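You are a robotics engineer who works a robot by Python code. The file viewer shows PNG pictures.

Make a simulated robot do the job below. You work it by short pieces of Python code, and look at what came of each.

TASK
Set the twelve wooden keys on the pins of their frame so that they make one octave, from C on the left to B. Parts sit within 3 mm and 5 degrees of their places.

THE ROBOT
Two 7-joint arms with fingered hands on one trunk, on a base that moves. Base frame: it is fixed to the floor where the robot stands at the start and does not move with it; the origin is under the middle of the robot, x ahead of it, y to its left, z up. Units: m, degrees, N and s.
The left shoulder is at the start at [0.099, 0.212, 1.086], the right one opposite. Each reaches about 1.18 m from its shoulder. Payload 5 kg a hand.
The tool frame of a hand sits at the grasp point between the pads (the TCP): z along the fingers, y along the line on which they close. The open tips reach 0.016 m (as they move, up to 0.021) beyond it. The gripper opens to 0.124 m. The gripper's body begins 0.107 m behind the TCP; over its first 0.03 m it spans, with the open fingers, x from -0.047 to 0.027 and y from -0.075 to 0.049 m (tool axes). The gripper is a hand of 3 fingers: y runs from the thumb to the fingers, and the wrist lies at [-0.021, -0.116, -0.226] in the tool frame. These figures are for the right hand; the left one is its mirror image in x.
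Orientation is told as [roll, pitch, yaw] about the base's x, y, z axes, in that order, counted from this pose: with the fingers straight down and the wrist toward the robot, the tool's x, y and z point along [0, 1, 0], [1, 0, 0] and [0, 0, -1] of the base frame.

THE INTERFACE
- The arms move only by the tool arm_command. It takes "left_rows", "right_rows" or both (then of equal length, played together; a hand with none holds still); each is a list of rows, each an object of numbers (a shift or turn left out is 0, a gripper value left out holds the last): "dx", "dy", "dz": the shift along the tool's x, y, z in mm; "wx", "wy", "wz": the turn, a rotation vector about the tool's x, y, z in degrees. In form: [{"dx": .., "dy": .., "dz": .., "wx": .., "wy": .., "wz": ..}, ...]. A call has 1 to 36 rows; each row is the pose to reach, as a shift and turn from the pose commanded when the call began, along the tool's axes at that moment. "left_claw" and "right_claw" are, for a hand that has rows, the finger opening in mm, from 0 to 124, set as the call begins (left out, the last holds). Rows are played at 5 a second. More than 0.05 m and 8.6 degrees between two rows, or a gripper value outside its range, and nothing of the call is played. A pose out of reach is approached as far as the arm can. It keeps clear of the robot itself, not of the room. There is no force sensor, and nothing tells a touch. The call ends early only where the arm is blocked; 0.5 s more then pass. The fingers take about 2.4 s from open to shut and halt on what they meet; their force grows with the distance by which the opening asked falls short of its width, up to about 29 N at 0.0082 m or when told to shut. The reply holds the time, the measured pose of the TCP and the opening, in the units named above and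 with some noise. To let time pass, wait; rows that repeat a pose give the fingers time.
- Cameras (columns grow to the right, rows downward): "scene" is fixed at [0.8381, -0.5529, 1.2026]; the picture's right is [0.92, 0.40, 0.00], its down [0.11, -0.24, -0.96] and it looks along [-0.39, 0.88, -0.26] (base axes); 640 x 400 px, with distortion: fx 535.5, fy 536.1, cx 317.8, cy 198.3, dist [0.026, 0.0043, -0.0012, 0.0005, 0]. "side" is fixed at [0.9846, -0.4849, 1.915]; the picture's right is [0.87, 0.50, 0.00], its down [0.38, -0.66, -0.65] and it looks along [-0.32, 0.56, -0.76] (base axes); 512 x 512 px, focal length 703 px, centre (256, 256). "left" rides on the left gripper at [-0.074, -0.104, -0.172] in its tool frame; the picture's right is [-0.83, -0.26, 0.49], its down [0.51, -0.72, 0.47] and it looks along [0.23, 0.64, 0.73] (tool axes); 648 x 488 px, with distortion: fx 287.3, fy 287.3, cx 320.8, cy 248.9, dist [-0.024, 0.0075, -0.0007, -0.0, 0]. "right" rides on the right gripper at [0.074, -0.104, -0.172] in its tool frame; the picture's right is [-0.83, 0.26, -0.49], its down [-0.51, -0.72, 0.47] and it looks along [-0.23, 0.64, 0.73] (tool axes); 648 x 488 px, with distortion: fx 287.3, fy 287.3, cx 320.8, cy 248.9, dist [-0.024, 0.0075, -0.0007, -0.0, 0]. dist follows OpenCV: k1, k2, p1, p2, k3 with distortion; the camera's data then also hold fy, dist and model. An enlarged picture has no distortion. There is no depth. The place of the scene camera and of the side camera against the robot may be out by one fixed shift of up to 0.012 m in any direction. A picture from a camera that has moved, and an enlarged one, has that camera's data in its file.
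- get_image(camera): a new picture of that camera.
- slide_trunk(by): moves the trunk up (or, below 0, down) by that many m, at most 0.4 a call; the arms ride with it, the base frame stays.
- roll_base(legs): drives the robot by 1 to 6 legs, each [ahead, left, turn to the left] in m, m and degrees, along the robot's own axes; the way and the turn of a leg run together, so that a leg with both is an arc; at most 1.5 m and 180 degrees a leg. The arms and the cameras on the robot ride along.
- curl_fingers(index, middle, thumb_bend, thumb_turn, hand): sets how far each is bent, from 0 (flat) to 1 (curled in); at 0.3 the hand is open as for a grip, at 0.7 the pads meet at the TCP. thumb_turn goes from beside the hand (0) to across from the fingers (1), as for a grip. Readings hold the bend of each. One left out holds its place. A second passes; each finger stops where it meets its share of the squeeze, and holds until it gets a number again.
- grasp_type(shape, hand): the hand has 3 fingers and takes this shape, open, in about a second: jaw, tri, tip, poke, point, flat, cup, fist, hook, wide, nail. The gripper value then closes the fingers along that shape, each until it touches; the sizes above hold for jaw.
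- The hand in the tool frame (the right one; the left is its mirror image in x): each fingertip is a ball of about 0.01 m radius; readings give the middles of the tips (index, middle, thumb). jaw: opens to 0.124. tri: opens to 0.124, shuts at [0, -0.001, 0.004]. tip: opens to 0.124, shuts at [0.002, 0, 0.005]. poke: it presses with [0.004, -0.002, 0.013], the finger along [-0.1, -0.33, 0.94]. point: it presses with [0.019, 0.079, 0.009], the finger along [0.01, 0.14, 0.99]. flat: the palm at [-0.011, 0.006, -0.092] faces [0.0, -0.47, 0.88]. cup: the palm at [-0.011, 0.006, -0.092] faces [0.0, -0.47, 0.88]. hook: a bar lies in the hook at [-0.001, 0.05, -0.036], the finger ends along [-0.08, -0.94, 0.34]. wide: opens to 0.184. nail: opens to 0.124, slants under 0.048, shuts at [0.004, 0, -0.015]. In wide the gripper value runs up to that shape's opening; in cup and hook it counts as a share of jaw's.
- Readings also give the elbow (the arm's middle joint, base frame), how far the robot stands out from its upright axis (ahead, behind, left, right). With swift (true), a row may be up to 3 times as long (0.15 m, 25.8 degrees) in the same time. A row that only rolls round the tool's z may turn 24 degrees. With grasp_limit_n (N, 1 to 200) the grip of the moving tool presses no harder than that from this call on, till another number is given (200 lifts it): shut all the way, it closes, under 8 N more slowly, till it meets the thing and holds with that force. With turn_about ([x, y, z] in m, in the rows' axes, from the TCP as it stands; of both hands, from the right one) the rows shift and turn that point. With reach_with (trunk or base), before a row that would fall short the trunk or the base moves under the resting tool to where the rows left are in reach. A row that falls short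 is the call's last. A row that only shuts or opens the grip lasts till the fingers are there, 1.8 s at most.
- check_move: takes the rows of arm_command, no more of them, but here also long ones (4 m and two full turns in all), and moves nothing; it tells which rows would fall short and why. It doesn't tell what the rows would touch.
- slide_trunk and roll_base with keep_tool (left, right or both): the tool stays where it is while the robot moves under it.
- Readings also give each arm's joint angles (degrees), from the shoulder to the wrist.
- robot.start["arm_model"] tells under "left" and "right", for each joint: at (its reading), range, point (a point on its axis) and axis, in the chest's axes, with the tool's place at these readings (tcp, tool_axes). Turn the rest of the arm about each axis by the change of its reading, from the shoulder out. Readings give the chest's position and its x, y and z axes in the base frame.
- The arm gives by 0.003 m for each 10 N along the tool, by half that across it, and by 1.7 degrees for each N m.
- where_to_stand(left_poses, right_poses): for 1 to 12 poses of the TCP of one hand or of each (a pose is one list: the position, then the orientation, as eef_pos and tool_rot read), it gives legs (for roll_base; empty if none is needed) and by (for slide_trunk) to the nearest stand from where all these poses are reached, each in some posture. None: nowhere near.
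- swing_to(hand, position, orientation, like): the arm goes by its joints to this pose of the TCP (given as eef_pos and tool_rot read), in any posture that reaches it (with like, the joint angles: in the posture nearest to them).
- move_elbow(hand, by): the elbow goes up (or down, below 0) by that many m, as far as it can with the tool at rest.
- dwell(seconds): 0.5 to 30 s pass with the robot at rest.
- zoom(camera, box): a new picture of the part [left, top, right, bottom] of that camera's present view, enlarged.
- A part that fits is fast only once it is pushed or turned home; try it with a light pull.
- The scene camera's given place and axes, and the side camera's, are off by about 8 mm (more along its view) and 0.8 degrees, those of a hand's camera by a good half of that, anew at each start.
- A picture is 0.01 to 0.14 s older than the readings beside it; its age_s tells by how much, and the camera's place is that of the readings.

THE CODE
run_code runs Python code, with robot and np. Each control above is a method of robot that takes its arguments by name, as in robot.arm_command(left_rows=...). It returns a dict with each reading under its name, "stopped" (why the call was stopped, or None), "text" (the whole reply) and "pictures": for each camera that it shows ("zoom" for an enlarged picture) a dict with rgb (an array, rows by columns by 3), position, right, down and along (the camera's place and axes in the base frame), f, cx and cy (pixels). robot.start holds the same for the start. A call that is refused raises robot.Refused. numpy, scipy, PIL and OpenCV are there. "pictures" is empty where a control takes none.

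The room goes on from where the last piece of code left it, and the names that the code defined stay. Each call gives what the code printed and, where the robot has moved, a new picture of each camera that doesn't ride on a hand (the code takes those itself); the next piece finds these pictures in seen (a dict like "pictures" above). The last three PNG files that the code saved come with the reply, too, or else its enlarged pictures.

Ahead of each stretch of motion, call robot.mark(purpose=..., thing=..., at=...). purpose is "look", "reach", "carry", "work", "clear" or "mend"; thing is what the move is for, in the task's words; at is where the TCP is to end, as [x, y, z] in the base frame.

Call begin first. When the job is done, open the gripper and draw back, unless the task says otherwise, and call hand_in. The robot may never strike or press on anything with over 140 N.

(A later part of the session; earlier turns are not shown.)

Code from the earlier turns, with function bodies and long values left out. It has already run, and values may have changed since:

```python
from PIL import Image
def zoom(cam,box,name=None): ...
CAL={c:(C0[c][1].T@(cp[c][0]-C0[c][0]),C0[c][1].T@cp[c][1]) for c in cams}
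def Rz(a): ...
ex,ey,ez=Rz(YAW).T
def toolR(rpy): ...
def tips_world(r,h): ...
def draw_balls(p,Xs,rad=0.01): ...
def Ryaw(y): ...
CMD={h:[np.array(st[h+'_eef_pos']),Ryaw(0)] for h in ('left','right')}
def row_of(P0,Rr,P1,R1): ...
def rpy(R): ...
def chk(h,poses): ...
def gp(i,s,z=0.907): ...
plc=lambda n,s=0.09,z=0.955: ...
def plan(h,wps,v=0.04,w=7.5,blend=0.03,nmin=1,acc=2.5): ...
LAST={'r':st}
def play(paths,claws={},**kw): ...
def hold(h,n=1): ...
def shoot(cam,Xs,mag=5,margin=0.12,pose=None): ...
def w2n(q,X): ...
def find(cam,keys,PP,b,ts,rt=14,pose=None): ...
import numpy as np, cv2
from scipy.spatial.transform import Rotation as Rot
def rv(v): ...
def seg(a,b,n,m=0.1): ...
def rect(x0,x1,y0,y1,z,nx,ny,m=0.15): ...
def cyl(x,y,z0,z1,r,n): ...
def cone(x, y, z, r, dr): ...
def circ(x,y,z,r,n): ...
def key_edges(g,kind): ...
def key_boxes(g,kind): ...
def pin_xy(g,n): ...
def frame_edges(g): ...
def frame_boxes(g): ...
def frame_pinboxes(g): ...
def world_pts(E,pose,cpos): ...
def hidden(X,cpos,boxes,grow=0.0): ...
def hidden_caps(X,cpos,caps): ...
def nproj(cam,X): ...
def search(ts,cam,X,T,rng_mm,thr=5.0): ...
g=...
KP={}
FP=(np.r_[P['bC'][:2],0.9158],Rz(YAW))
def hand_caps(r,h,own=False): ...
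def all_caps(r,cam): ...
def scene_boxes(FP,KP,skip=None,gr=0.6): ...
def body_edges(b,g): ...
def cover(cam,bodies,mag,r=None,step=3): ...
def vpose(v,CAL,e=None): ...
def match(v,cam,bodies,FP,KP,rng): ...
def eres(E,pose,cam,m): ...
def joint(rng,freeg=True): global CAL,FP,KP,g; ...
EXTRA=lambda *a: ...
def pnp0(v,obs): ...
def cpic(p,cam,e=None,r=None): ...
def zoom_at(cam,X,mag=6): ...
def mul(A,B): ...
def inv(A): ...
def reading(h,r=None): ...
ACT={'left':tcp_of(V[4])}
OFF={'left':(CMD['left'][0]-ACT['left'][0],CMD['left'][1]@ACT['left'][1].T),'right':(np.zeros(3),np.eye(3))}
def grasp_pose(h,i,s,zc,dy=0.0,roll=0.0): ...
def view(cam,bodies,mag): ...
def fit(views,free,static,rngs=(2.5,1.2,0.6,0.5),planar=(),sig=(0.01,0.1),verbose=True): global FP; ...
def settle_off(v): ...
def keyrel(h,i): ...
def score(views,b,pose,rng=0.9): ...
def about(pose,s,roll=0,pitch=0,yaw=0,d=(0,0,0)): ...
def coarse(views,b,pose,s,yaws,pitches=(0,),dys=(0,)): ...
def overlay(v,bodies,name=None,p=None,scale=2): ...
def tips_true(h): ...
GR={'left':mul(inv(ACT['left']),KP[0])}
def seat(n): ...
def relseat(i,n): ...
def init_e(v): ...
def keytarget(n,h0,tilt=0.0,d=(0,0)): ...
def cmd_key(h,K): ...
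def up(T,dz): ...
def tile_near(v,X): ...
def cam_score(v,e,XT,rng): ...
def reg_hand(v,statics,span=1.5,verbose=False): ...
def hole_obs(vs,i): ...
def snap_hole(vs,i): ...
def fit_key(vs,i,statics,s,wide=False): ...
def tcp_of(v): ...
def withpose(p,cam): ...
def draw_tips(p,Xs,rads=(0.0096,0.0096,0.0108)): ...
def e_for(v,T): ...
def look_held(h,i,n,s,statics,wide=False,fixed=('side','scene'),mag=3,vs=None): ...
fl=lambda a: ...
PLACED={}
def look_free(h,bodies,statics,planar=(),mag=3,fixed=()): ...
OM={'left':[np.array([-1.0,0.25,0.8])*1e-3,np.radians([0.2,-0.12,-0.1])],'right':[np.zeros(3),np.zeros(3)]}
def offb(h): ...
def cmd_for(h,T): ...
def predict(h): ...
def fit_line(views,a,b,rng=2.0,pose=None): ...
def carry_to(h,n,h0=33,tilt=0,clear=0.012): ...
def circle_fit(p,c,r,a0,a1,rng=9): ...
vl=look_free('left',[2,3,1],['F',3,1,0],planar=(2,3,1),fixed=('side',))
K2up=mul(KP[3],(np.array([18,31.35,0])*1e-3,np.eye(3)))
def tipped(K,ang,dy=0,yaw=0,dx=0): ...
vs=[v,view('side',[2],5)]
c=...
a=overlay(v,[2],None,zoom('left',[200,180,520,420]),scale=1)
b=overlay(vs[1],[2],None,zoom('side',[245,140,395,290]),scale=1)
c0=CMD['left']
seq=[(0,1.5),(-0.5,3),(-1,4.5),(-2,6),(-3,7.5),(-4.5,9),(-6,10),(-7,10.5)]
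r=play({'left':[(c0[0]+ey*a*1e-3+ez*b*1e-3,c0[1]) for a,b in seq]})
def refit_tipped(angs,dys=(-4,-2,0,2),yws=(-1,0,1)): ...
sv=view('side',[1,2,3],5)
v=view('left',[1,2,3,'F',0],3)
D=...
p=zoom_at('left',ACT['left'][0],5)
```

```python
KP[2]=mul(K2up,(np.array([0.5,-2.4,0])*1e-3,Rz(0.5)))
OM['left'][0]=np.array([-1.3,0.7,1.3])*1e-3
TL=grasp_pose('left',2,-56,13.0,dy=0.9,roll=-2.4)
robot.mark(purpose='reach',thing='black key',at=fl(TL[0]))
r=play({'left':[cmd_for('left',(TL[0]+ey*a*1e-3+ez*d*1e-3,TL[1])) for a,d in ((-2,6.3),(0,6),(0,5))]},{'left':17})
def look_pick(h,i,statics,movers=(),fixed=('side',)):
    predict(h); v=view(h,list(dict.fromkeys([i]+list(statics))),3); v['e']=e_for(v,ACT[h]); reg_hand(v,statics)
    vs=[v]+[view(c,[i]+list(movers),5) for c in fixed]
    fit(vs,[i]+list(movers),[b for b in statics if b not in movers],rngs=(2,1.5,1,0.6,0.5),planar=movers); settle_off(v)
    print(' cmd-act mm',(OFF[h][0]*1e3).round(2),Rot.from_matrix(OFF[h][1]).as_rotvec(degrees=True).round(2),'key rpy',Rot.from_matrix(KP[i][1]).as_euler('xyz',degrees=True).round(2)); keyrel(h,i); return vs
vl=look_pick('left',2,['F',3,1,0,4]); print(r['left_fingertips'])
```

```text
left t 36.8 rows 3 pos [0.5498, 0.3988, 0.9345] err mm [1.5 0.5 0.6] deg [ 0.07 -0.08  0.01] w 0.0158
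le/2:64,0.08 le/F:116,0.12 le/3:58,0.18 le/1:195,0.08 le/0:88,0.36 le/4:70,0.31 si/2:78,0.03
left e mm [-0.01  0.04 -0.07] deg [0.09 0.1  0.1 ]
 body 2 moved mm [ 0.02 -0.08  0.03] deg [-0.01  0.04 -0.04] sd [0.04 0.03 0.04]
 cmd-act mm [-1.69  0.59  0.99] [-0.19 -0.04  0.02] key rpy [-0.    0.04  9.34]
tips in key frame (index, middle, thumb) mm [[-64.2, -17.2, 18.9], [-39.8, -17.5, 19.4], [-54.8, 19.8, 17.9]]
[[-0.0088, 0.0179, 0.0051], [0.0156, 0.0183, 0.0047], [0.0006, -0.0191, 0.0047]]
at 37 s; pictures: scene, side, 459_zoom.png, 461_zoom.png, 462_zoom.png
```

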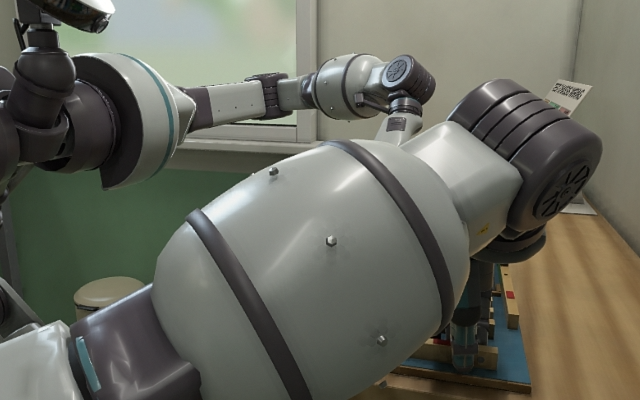

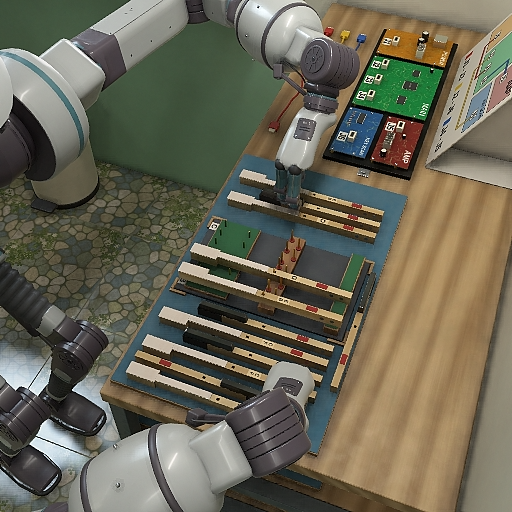

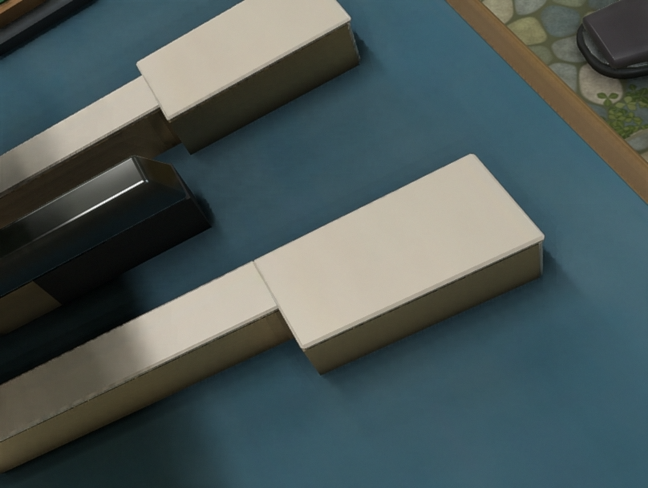

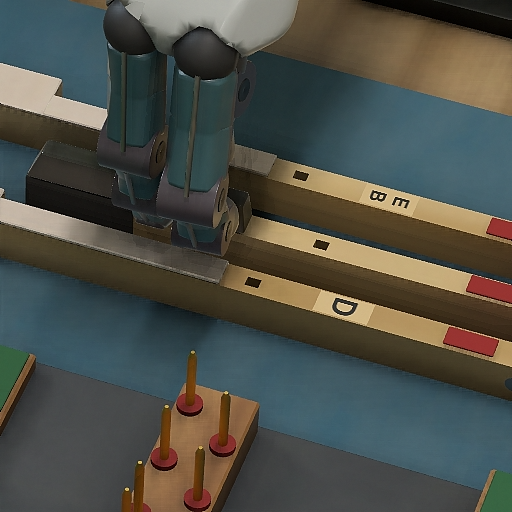

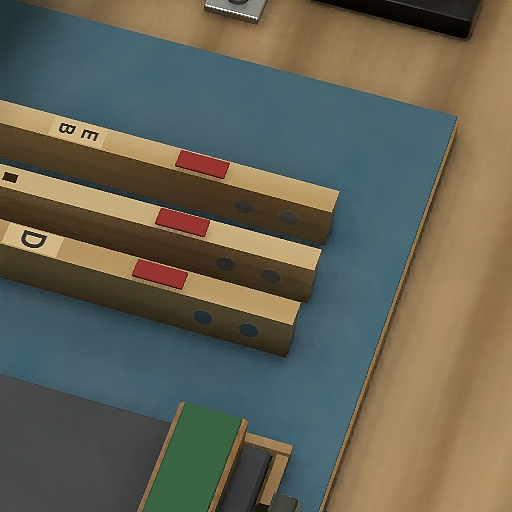

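```python
cl,cr=CMD['left'],CMD['right']
r=play({'left':[(cl[0]-ez*d*1e-3,cl[1]) for d in (2.2,4.6,6.2)],'right':[(cr[0]-(ez*0.8+ey*0.9)*f*1e-3,cr[1]) for f in (0.4,0.8,1)]})
vl=look_pick('left',2,['F',3,1,0,4]); print(r['left_fingertips'])
vr=look_pick('right',10,['F',9,8,7,6,5],fixed=())
```

```text
left t 38.4 rows 3 pos [0.5515, 0.397, 0.9281] err mm [ 3.2 -1.3  0.4] deg [ 0.16 -0.06  0.11] w 0.0158
right t 38.4 rows 3 pos [0.7612, -0.0323, 0.9111] err mm [ 0.7  0.2 -0.9] deg [ 0.24 -0.05  0.26] w 0.0161
le/2:67,0.09 le/F:114,0.08 le/3:64,0.21 le/1:196,0.08 le/0:89,0.32 le/4:72,0.25 si/2:78,0.04
left e mm [ 1.11  0.82 -1.78] deg [0.08 0.18 0.11]
 body 2 moved mm [ 0.   -0.01  0.01] deg [ 0.01 -0.   -0.  ] sd [0.04 0.03 0.04]
 cmd-act mm [-3.23  0.64  0.67] [-0.23 -0.05  0.04] key rpy [0.01 0.04 9.34]
tips in key frame (index, middle, thumb) mm [[-62.7, -17.4, 13.1], [-38.3, -17.8, 13.5], [-53.3, 19.6, 12.0]]
[[-0.0088, 0.0179, 0.0051], [0.0156, 0.0183, 0.0047], [0.0006, -0.0191, 0.0047]]
ri/10:140,0.09 ri/F:172,0.31 ri/9:117,0.13 ri/8:136,0.13 ri/7:67,0.16 ri/6:130,0.18 ri/5:68,0.22
right e mm [ 1.81 -1.77  0.56] deg [-0.15  0.19  0.04]
 body 10 moved mm [-0.03  0.06 -0.08] deg [-0.1  -0.13 -0.07] sd [0.09 0.15 0.25]
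 cmd-act mm [-2.72 -0.91  2.18] [-0.15 -0.01 -0.26] key rpy [-0.12 -0.11  8.81]
tips in key frame (index, middle, thumb) mm [[99.7, 18.3, -3.2], [123.1, 17.1, -3.6], [107.4, -20.4, -3.7]]
at 38 s; pictures: scene, side, 481_zoom.png, 482_zoom.png, 483_zoom.png
```

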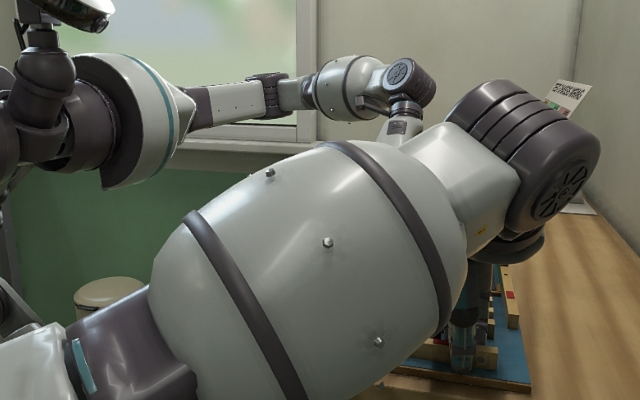

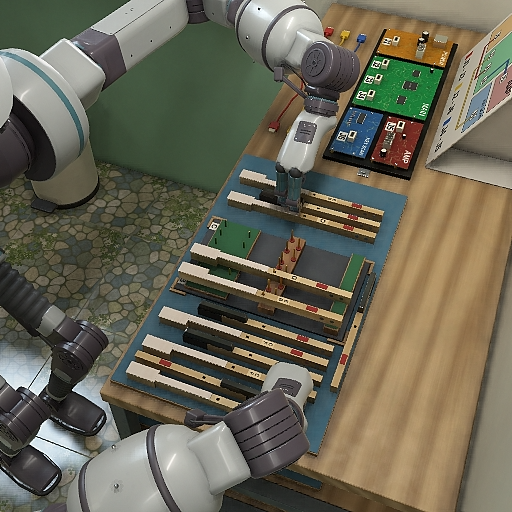

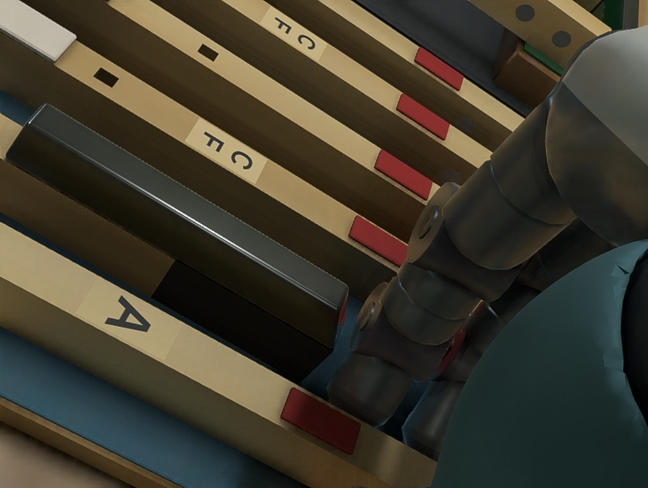

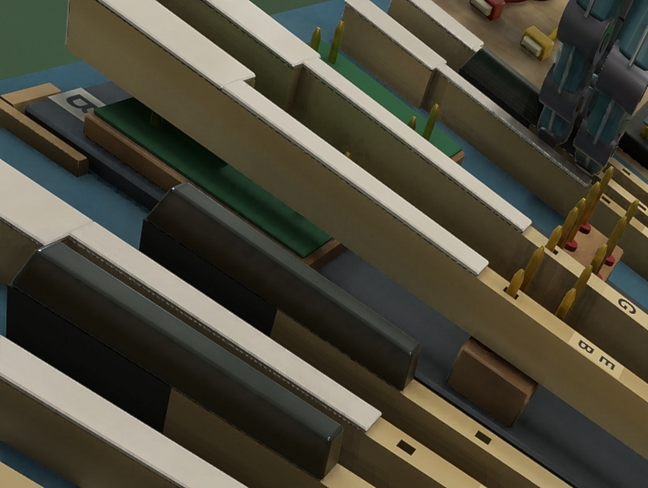

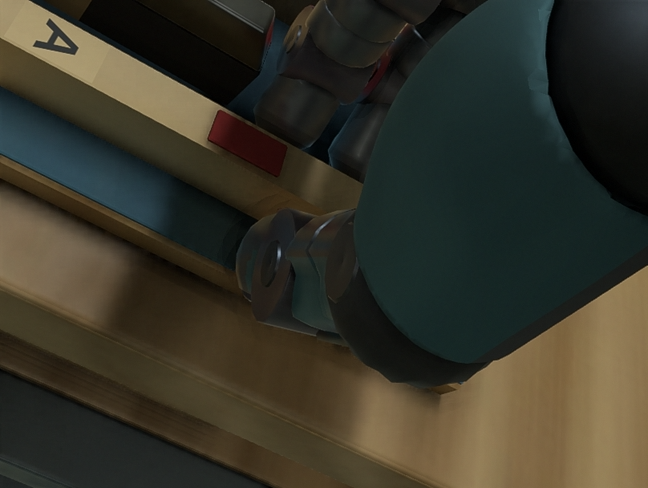

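```python
cl=CMD['left']
r=play({'left':[(cl[0]-ez*0.0008,cl[1])]*3,'right':hold('right',3)},{'left':0,'right':0},grasp_limit_n=20)
print(r['left_fingertips'],r['right_fingertips'])
GR['right']=mul(inv(ACT['right']),mul(KP[10],(np.array([0,-0.3e-3,0]),np.eye(3))))
robot.mark(purpose='carry',thing='A key',at=fl(mul(seat('A'),inv(GR['right']))[0]))
c0=CMD['right']
r=play({'right':[(c0[0]+[0,0,d*1e-3],c0[1]) for d in (3,11,22,32,36)]})
print(r['left_fingertips'],r['right_fingertips'])
vs=look_held('right',10,'A',108,['F',9,8,7,6,5,4],wide=True,fixed=('side',))
overlay(vs[0],[10,9,8,'F'],'z1.png');
```

```text
left t 39.8 rows 3 pos [0.5504, 0.3956, 0.9263] err mm [ 2.1 -2.7 -0.6] deg [ 0.16 -0.06  0.11] w 0.0065
right t 39.8 rows 3 pos [0.7614, -0.0321, 0.9109] err mm [ 0.9  0.4 -1.1] deg [0.23 0.05 0.26] w 0.0054
[[-0.0089, 0.0117, 0.0051], [0.015, 0.0112, 0.0051], [0.0003, -0.0128, 0.0037]] [[0.0089, 0.011, 0.0049], [-0.016, 0.0118, 0.0051], [-0.0002, -0.0157, 0.0032]]
right t 41.1 rows 5 pos [0.7591, -0.0308, 0.9483] err mm [-1.4  1.7  0.3] deg [ 0.26 -0.15  0.26] w 0.0054
[[-0.0089, 0.0117, 0.0051], [0.015, 0.0112, 0.0051], [0.0003, -0.0128, 0.0037]] [[0.0089, 0.011, 0.0049], [-0.016, 0.0118, 0.0051], [-0.0002, -0.0157, 0.0032]]
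coarse [(95.6, 0.7, -1.4, -1.5), (94.1, -0.0, -2.8, -1.5), (92.2, 1.4, 0.0, -1.5)]
ri/10:136,0.15 ri/F:210,0.25 ri/9:38,0.13 ri/8:153,0.14 ri/7:101,0.11 ri/6:89,0.22 ri/5:69,0.26 ri/4:180,0.14 si/10:66,0.12
right e mm [ 0.92 -1.03  1.24] deg [-0.04  0.09  0.06]
 body 10 moved mm [ 0.04 -0.03  0.05] deg [ 0.01  0.   -0.  ] sd [0.09 0.15 0.26]
 hole check [('right', [-0.02, -0.06])]
tips in key frame (index, middle, thumb) mm [[98.6, 12.8, -3.9], [123.5, 13.5, -4.8], [107.6, -14.0, -4.0]]
 cmd-act mm [-1.65 -1.55  2.09] [-0.2   0.13 -0.27]
key 10 vs seat A : hole top [  -0.96 -229.17    4.6 ] hole bottom [  -0.24 -229.45    4.62] front mortise [  -0.15 -230.11   -0.44] rpy [-0.87 -2.17  0.29]
at 41 s; pictures: scene, side, z1.png
```

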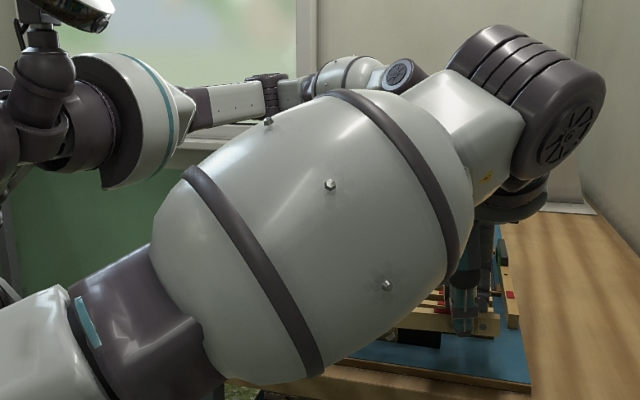

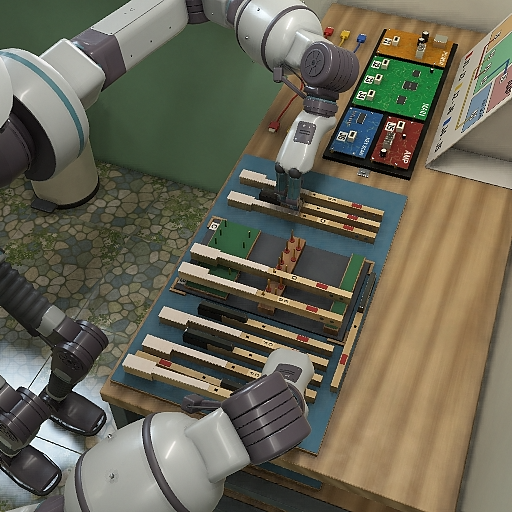

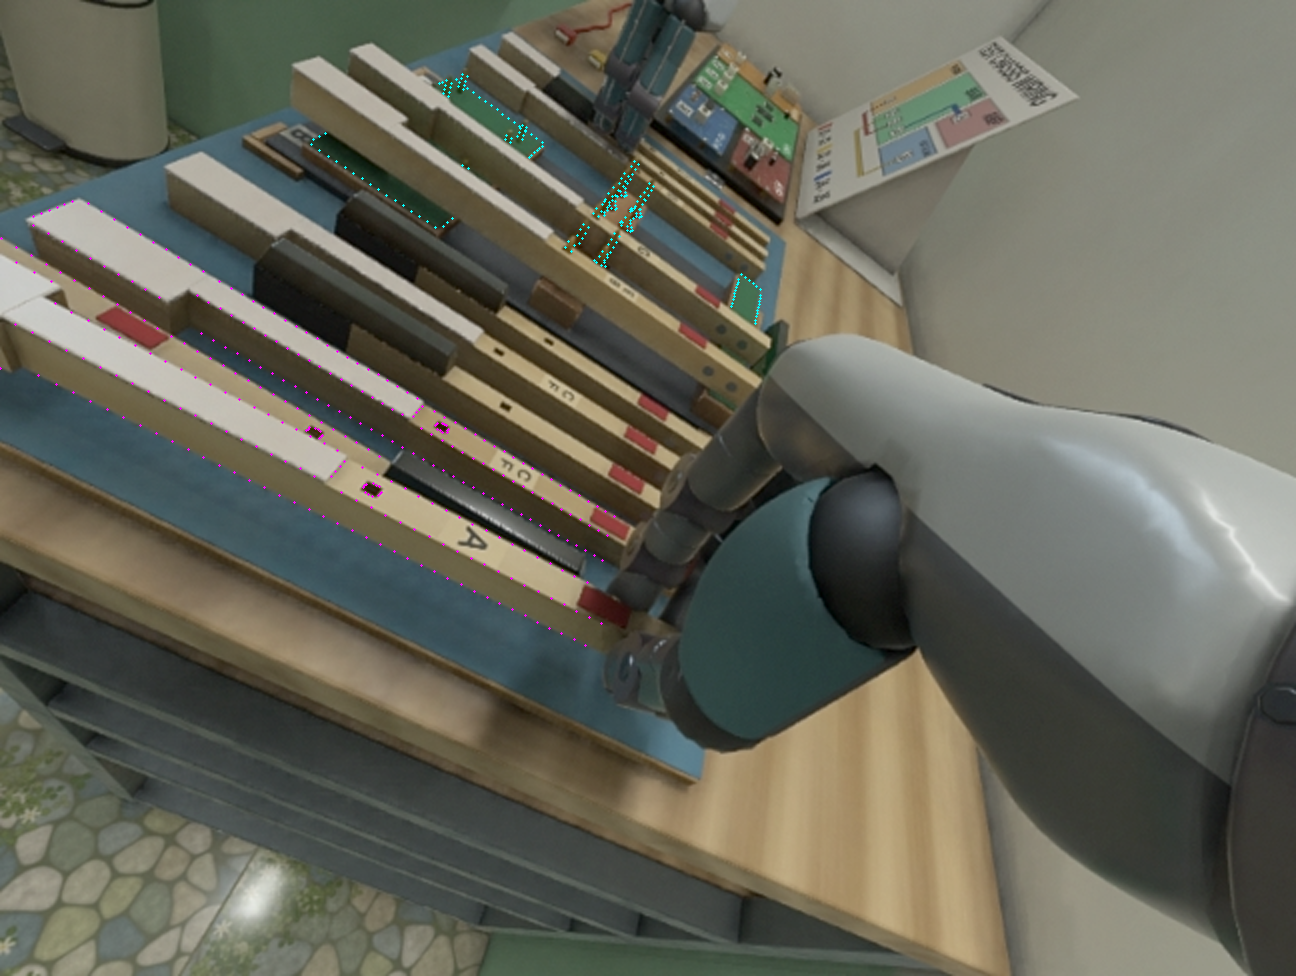

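```python
OM['right']=[np.array([-2.2,-1.2,1.9])*1e-3,np.radians([-0.15,0.0,-0.25])]
r=carry_to('right','A',33,0,0.013)
vs=look_held('right',10,'A',108,['F',0,4,5,6],wide=False,fixed=('side','scene'))
overlay(vs[0],[10,0,4,'F'],'z1.png');
```

```text
right t 43.6 rows 10 pos [0.7281, 0.1937, 0.9706] err mm [ 2.  -0.1 -1.7] deg [ 0.1  -0.28  0.12] w 0.0054
ri/10:136,0.11 ri/F:261,0.24 ri/0:54,0.11 ri/4:156,0.09 ri/5:2,0.14 si/10:68,0.24 sc/10:27,0.26
right e mm [ 1.36 -1.88  0.74] deg [-0.19  0.16 -0.05]
 body 10 moved mm [-0.03  0.06 -0.09] deg [-0.02 -0.06 -0.04] sd [0.05 0.07 0.1 ]
 hole check [('right', [-0.0, -0.01])]
tips in key frame (index, middle, thumb) mm [[98.7, 12.7, -3.5], [123.6, 13.5, -4.7], [107.8, -14.1, -3.9]]
 cmd-act mm [-3.05  0.35  2.25] [ 0.07  0.17 -0.14]
key 10 vs seat A : hole top [ 0.8  -1.49 31.32] hole bottom [ 1.02 -1.63 31.32] front mortise [ 1.03 -1.32 29.75] rpy [-0.43 -0.67 -0.13]
at 44 s; pictures: scene, side, z1.png
```

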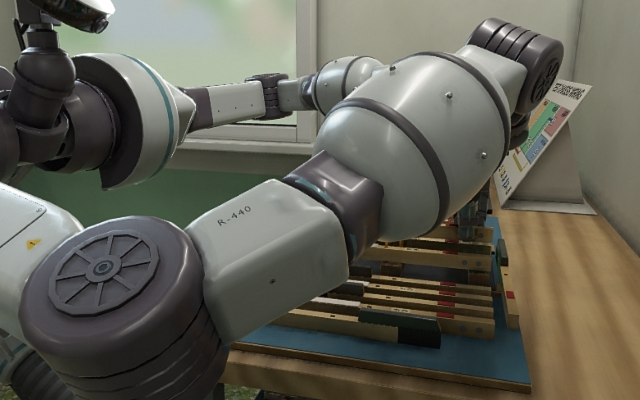

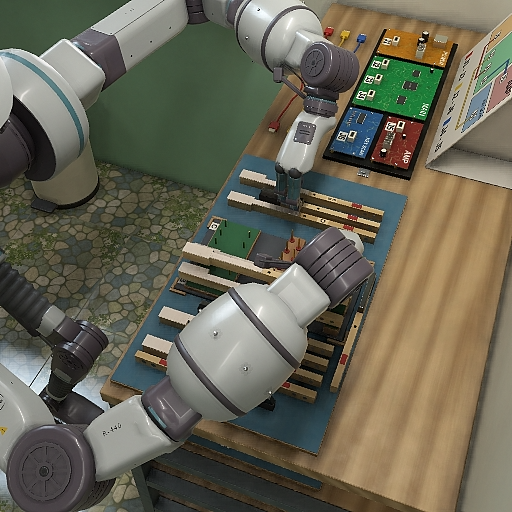

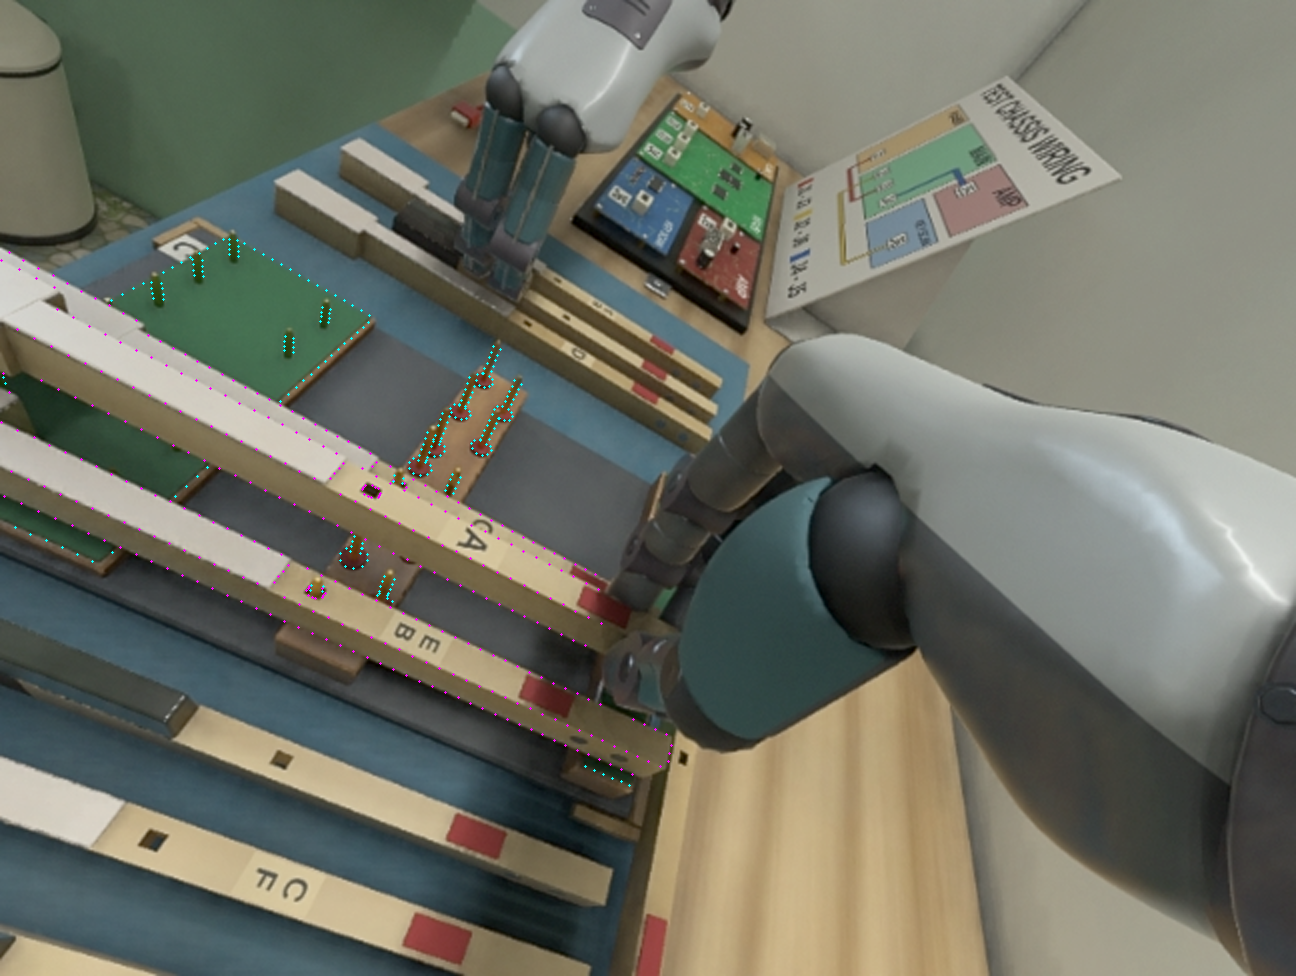

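```python
print(r['right_elbow'])
OM['right'][0]=np.array([-2.6,-0.9,2.0])*1e-3
r=play({'right':[cmd_key('right',keytarget('A',h)) for h in (30.5,29,26.5,24,22.8)]})
vs=look_held('right',10,'A',108,['F',0,4,5,6],fixed=('side','scene')); print(r['right_elbow'])
```

```text
[0.5694, -0.2821, 1.016]
right t 45.0 rows 5 pos [0.7262, 0.1955, 0.9626] err mm [1.  1.  0.2] deg [-0.06  0.1  -0.1 ] w 0.0053
ri/10:136,0.11 ri/F:251,0.23 ri/0:60,0.15 ri/4:143,0.09 ri/5:11,0.05 si/10:71,0.15 sc/10:24,0.12
right e mm [ 1.53 -1.06  0.02] deg [-0.19  0.16  0.05]
 body 10 moved mm [-0.02  0.05 -0.08] deg [-0.02 -0.03 -0.02] sd [0.05 0.06 0.1 ]
 hole check [('right', [-0.0, 0.01])]
tips in key frame (index, middle, thumb) mm [[98.6, 12.7, -3.6], [123.5, 13.4, -4.7], [107.6, -14.1, -3.9]]
 cmd-act mm [-1.99  0.08  2.42] [ 0.16 -0.2  -0.03]
key 10 vs seat A : hole top [-0.85 -0.19 23.25] hole bottom [-0.98 -0.24 23.26] front mortise [-0.97 -0.   24.14] rpy [-0.15  0.38 -0.1 ]
[0.5676, -0.2772, 1.009]
at 45 s; pictures: scene, side, 520_zoom.png, 522_zoom.png, 523_zoom.png
```

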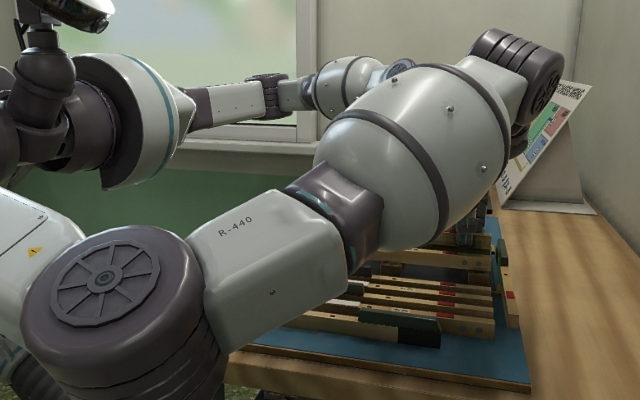

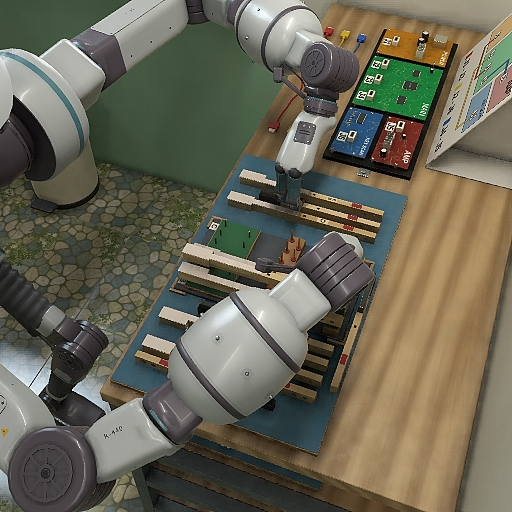

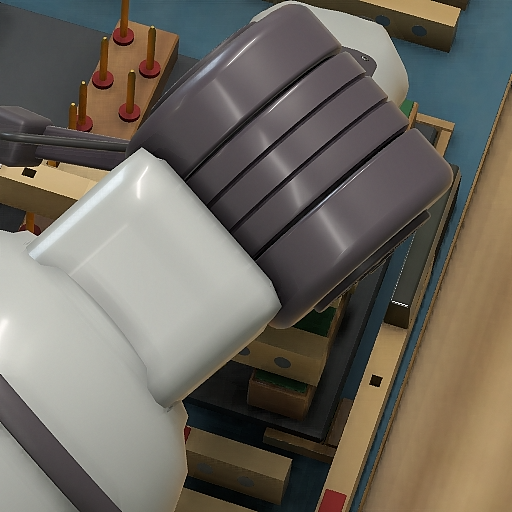

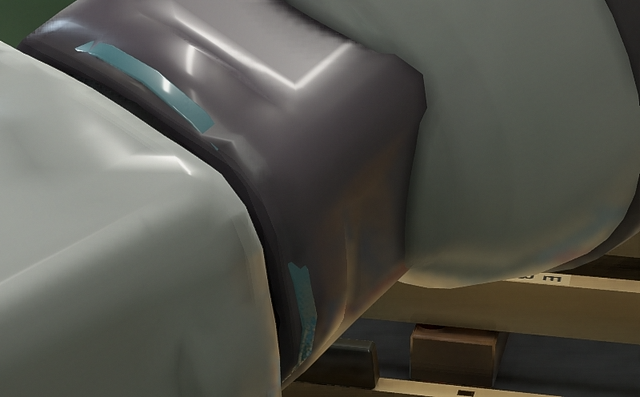

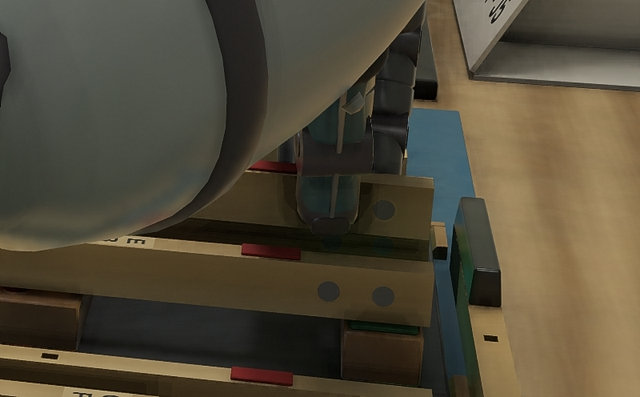

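```python
OM['right']=[np.array([-2.5,0.0,2.2])*1e-3,np.radians([0.05,0.0,-0.1])]
r=play({'right':[cmd_key('right',keytarget('A',h,t)) for h,t in ((21.3,0.7),(18.7,1.8),(16,2.9),(13.7,3.8),(12.2,4.3),(11.4,4.6))]})
vs=look_held('right',10,'A',108,['F',0,4,5,6],fixed=('side','scene'))
print('tips vs frame',((tips_true('right')-FP[0])@FP[1]*1e3).round(1).tolist())
Image.fromarray(np.hstack([tile_near(vs[1],mul(KP[10],(np.array([-0.13,0,0]),np.eye(3)))[0])['rgb'][:488],zoom('right',[0,100,420,416])['rgb']])).save('z1.png')
```

```text
right t 46.4 rows 6 pos [0.725, 0.1948, 0.96] err mm [ 0.4 -0.   0.2] deg [ 0.22  0.12 -0.08] w 0.0053
ri/10:137,0.09 ri/F:238,0.20 ri/0:92,0.11 ri/4:138,0.11 ri/5:15,0.02 si/10:44,0.14 sc/10:34,0.14
right e mm [ 1.14 -1.3   1.1 ] deg [-0.2   0.22  0.05]
 body 10 moved mm [ 0.02  0.01 -0.  ] deg [-0.01  0.01  0.  ] sd [0.05 0.05 0.08]
 hole check [('right', [-0.03, -0.02])]
tips in key frame (index, middle, thumb) mm [[98.6, 12.6, -3.4], [123.5, 13.3, -4.5], [107.5, -14.2, -3.7]]
 cmd-act mm [-2.59  0.12  0.77] [-0.13 -0.38  0.02]
key 10 vs seat A : hole top [-0.35 -0.31 13.66] hole bottom [ 1.   -0.22 13.71] front mortise [ 1.34 -0.52  4.19] rpy [ 0.27 -4.11  0.13]
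tips vs frame [[98.2, -111.9, 36.3], [123.1, -111.3, 37.0], [107.1, -138.7, 36.5]]
at 46 s; pictures: scene, side, z1.png
```

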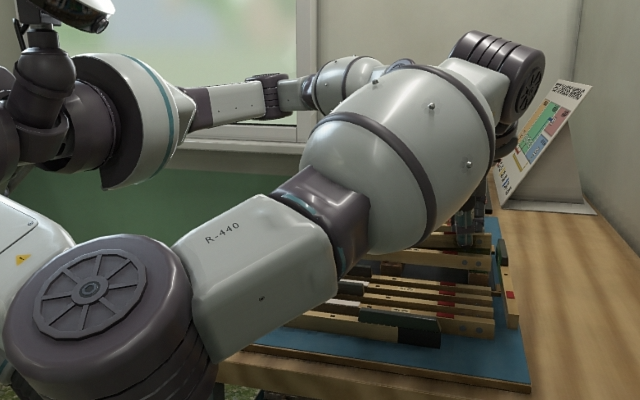

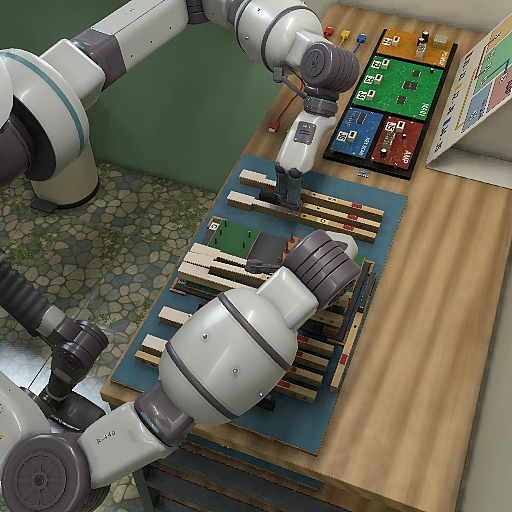

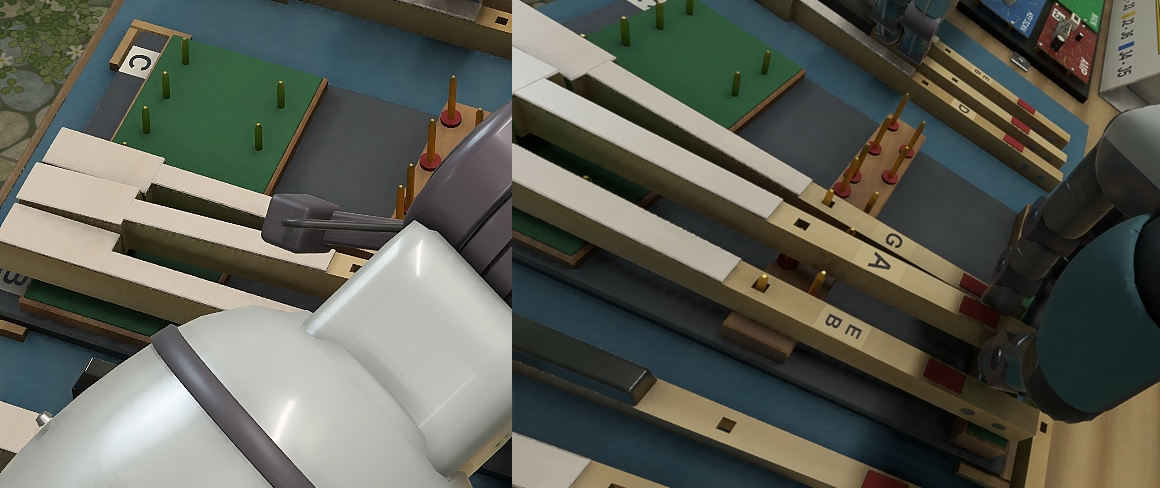

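```python
c0=CMD['right']
r=play({'right':[(c0[0]-(ez*2.7+ex*0.3)*f*1e-3,c0[1]) for f in (0.5,1)]})
robot.mark(purpose='clear',thing='A key',at=fl(ACT['right'][0]+[0,0,0.025]))
r=play({'right':hold('right',1)},{'right':18})
def check_seat(h,i,n,statics,fixed=('side','scene'),others=()):
    Kh=KP[i]; KP[i]=seat(n); predict(h); v=view(h,[i,'F'],3); v['e']=e_for(v,ACT[h]); reg_hand(v,statics)
    vs=[v]+[view(c,[i]+list(others),4) for c in fixed]
    c=sorted([(score(vs,i,mul(seat(n),(np.array([0,0,z*1e-3]),Rot.from_euler('y',-t,degrees=True).as_matrix())),1.2),z,t) for z in (0,2,4,6,8,10,12) for t in (-3,-1.5,0,1.5,3,4.5)],reverse=True); print([tuple(np.round(a,1).tolist()) for a in c[:3]])
    KP[i]=mul(seat(n),(np.array([0,0,c[0][1]*1e-3]),Rot.from_euler('y',-c[0][2],degrees=True).as_matrix()))
    fit(vs,[i]+list(others),[b for b in statics if b not in others],rngs=(2,1.5,1,0.6,0.5)); settle_off(v); PLACED[i]=n
    for j in [i]+list(others): relseat(j,PLACED[j])
    return vs
vs=check_seat('right',10,'A',['F',0,4,5,6])
Image.fromarray(np.hstack([tile_near(vs[1],mul(KP[10],(np.array([-0.13,0,0]),np.eye(3)))[0])['rgb'][:488],zoom('right',[0,100,420,416])['rgb']])).save('z1.png')
```

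```text
right t 47.1 rows 2 pos [0.7268, 0.1957, 0.9565] err mm [ 2.5  0.9 -0.6] deg [ 0.22  0.12 -0.08] w 0.0053
right t 48.5 rows 1 pos [0.7267, 0.1957, 0.9568] err mm [ 2.4  0.9 -0.3] deg [ 0.38  0.35 -0.07] w 0.0197
[(94.7, 0.0, 0.0), (85.4, 2.0, 0.0), (81.9, 2.0, 1.5)]
ri/10:139,0.13 ri/F:245,0.22 ri/0:113,0.12 ri/4:136,0.11 ri/5:19,0.12 si/10:39,0.07 sc/10:27,0.15
right e mm [-1.07 -1.73 -0.01] deg [-0.14  0.21  0.1 ]
 body 10 moved mm [0.79 0.72 0.19] deg [-0.05 -0.01 -0.05] sd [0.05 0.05 0.08]
key 10 vs seat A : hole top [0.89 0.59 0.19] hole bottom [0.9  0.57 0.19] front mortise [0.9  0.68 0.17] rpy [-0.05 -0.01 -0.05]
at 49 s; pictures: scene, side, z1.png
```

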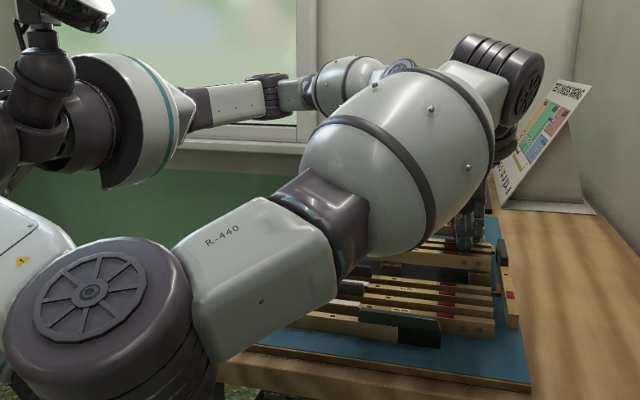

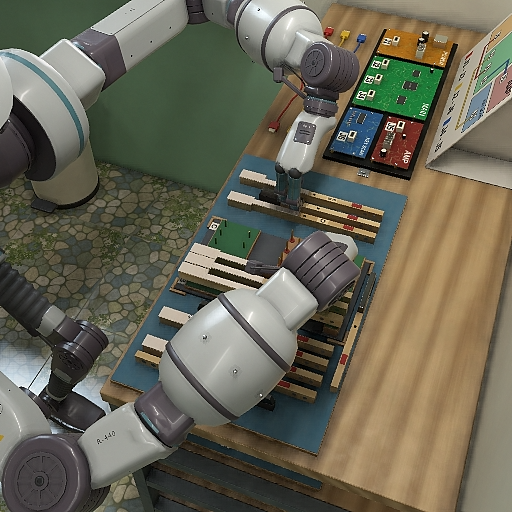

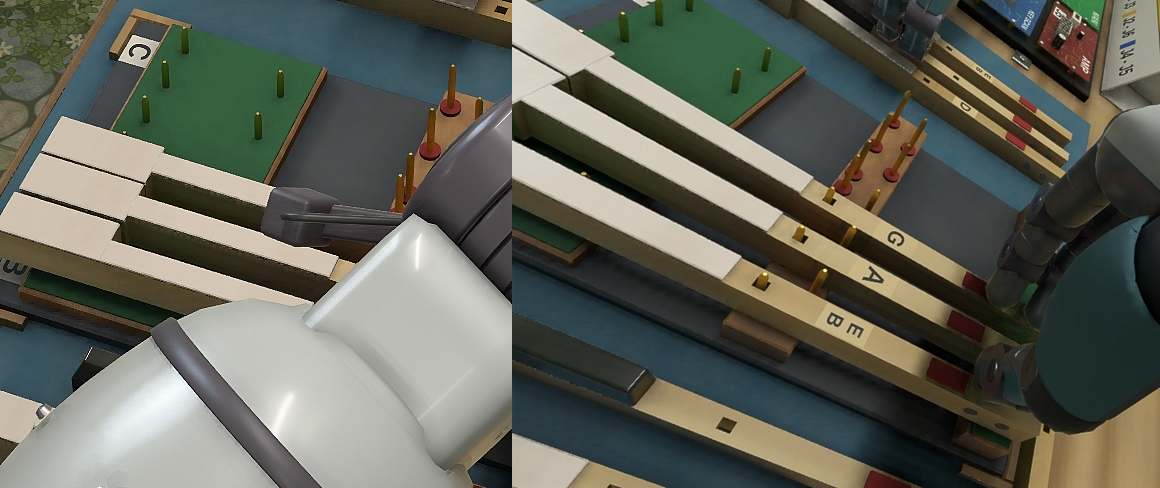

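```python
cr=CMD['right']; Tw=(np.array([0.63,-0.045,0.99]),cmd_for('right',grasp_pose('right',5,-56,11,roll=-2.4))[1])
pR=plan('right',[(np.r_[cr[0][:2],0.99],cr[1]),Tw],blend=[0.018])
GR['left']=mul(inv((ACT['left'][0]-ez*0.0008-ey*0.0005,ACT['left'][1])),KP[2])
cl=CMD['left']; pL=hold('left',len(pR)-4)+[(cl[0]+[0,0,d*1e-3],cl[1]) for d in (3,10,19,24)]
robot.mark(purpose='clear',thing='A key',at=fl(Tw[0]))
r=play({'right':pR,'left':pL}); print(r['left_fingertips'],r['right_elbow'])
vs=look_held('left',2,'A#',-53,['F',3,1,0,10,4],wide=True,fixed=('side',))
overlay(vs[0],[2,3,1,'F'],'z1.png');
```

```text
right t 51.0 rows 10 pos [0.6299, -0.0455, 0.9911] err mm [-0.1 -0.5  1.1] deg [-0.   -0.11  0.15] w 0.0197
left t 51.0 rows 10 pos [0.5475, 0.3982, 0.9488] err mm [-0.8 -0.1 -2.1] deg [ 0.16 -0.06 -0.09] w 0.0063
[[-0.0089, 0.0117, 0.0051], [0.0147, 0.0114, 0.0035], [0.0003, -0.0128, 0.0037]] [0.4725, -0.5026, 0.9971]
coarse [(85.4, -0.0, 1.4, 0.0), (83.4, 0.7, 1.4, -1.5), (82.8, -0.7, 1.4, 0.0)]
le/2:74,0.11 le/F:101,0.16 le/3:54,0.11 le/1:138,0.10 le/0:85,0.29 le/10:52,0.40 le/4:53,0.30 si/2:123,0.09
left e mm [ 0.07  0.58 -0.94] deg [ 0.18  0.07 -0.09]
 body 2 moved mm [-0.08 -0.01 -0.  ] deg [-0.02 -0.   -0.  ] sd [0.05 0.03 0.03]
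 hole check [('side', [0.08, 0.05])]
tips in key frame (index, middle, thumb) mm [[-63.3, -11.0, 10.8], [-39.8, -10.7, 13.1], [-54.1, 13.5, 11.6]]
 cmd-act mm [-1.11  0.14  1.67] [-0.26 -0.03  0.01]
key 2 vs seat A# : hole top [ -1.25 242.74  -5.24] hole bottom [ -1.79 242.71  -5.24] front mortise [ -1.75 241.83  -2.41] rpy [-0.08  1.65  0.51]
at 51 s; pictures: scene, side, z1.png
```

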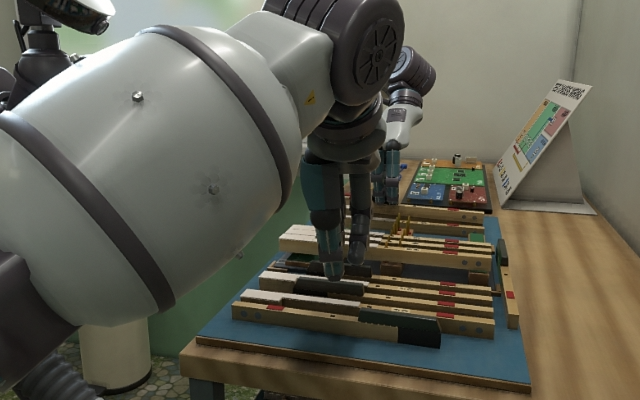

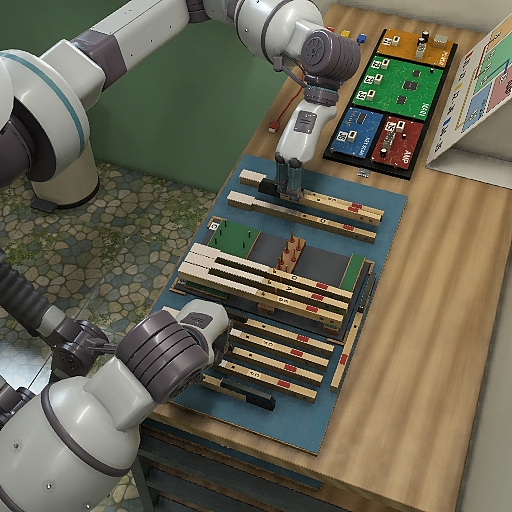

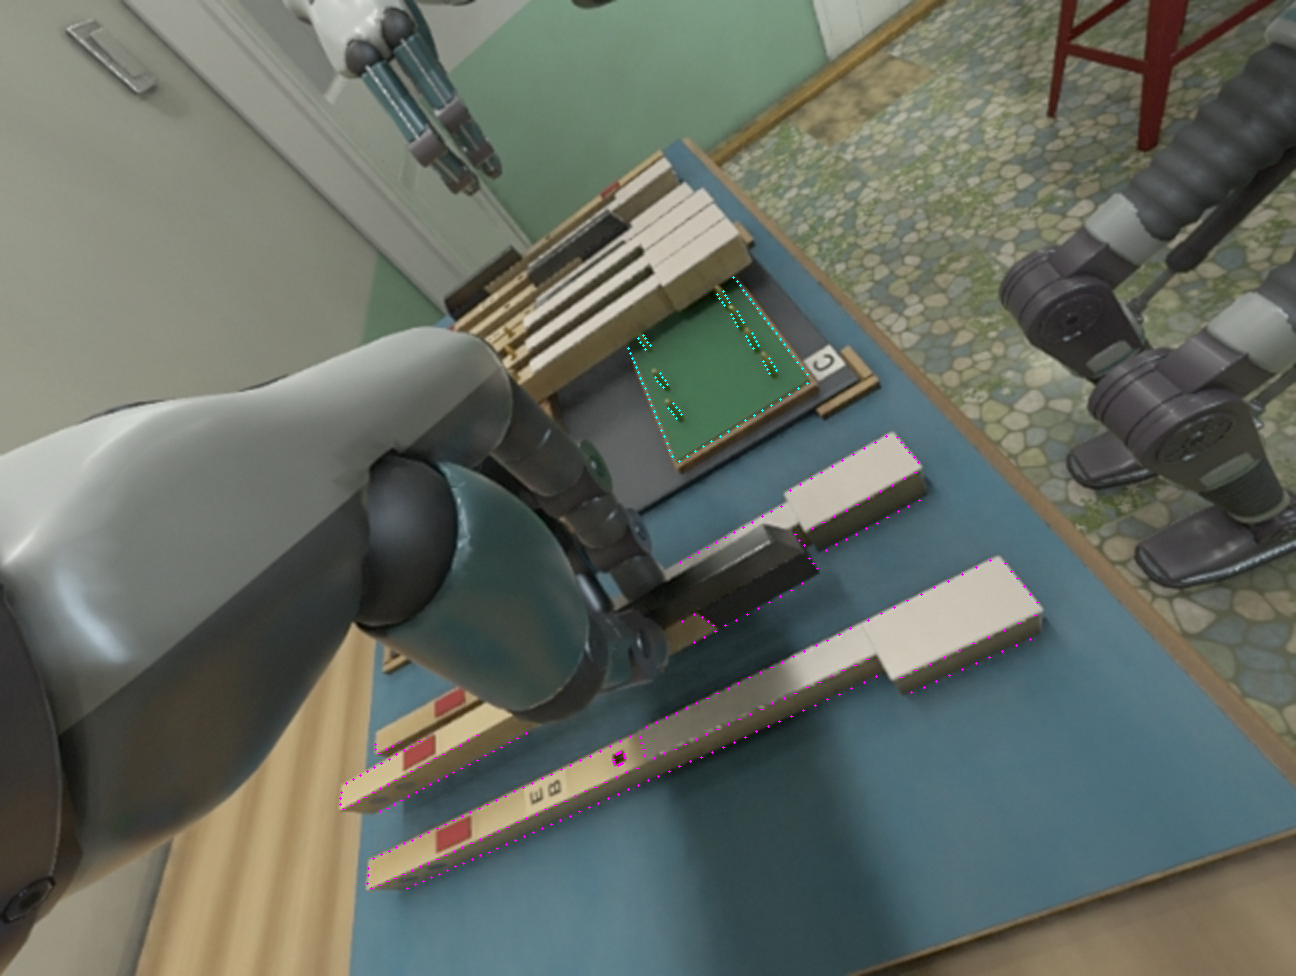

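```python
OM['left'][0]=np.array([-1.5,0.3,1.2])*1e-3; OM['left'][1]=np.radians([0.0,-0.08,0.05])
robot.mark(purpose='carry',thing='black key (A sharp)',at=fl(mul(seat('A#'),inv(GR['left']))[0]))
r=carry_to('left','A#',33.5,0.5,0.012)
vs=look_held('left',2,'A#',-53,['F',0,10,4,5,6],fixed=('side','scene'))
overlay(vs[0],[2,0,10,4,'F'],'z1.png');
```

```text
left t 53.3 rows 10 pos [0.5874, 0.1597, 0.9852] err mm [ 1.3  0.6 -2.2] deg [0.01 0.22 0.28] w 0.0063
le/2:74,0.13 le/F:175,0.24 le/0:197,0.24 le/10:179,0.18 le/4:49,0.33 le/5:5,0.15 le/6:15,0.11 si/2:111,0.10 sc/2:101,0.09
left e mm [ 0.31  0.24 -0.26] deg [0.05 0.07 0.05]
 body 2 moved mm [-0.04  0.   -0.  ] deg [-0.01  0.01  0.  ] sd [0.04 0.03 0.02]
 hole check [('side', [0.02, 0.03]), ('scene', [0.05, -0.02])]
tips in key frame (index, middle, thumb) mm [[-63.7, -11.0, 10.9], [-40.0, -10.6, 13.2], [-54.3, 13.5, 11.5]]
 cmd-act mm [-0.61 -1.09  1.4 ] [-0.25 -0.19 -0.13]
key 2 vs seat A# : hole top [-0.51  1.57 33.06] hole bottom [-0.54  1.66 33.06] front mortise [-0.54  1.51 33.24] rpy [0.28 0.1  0.09]
at 53 s; pictures: scene, side, z1.png
```

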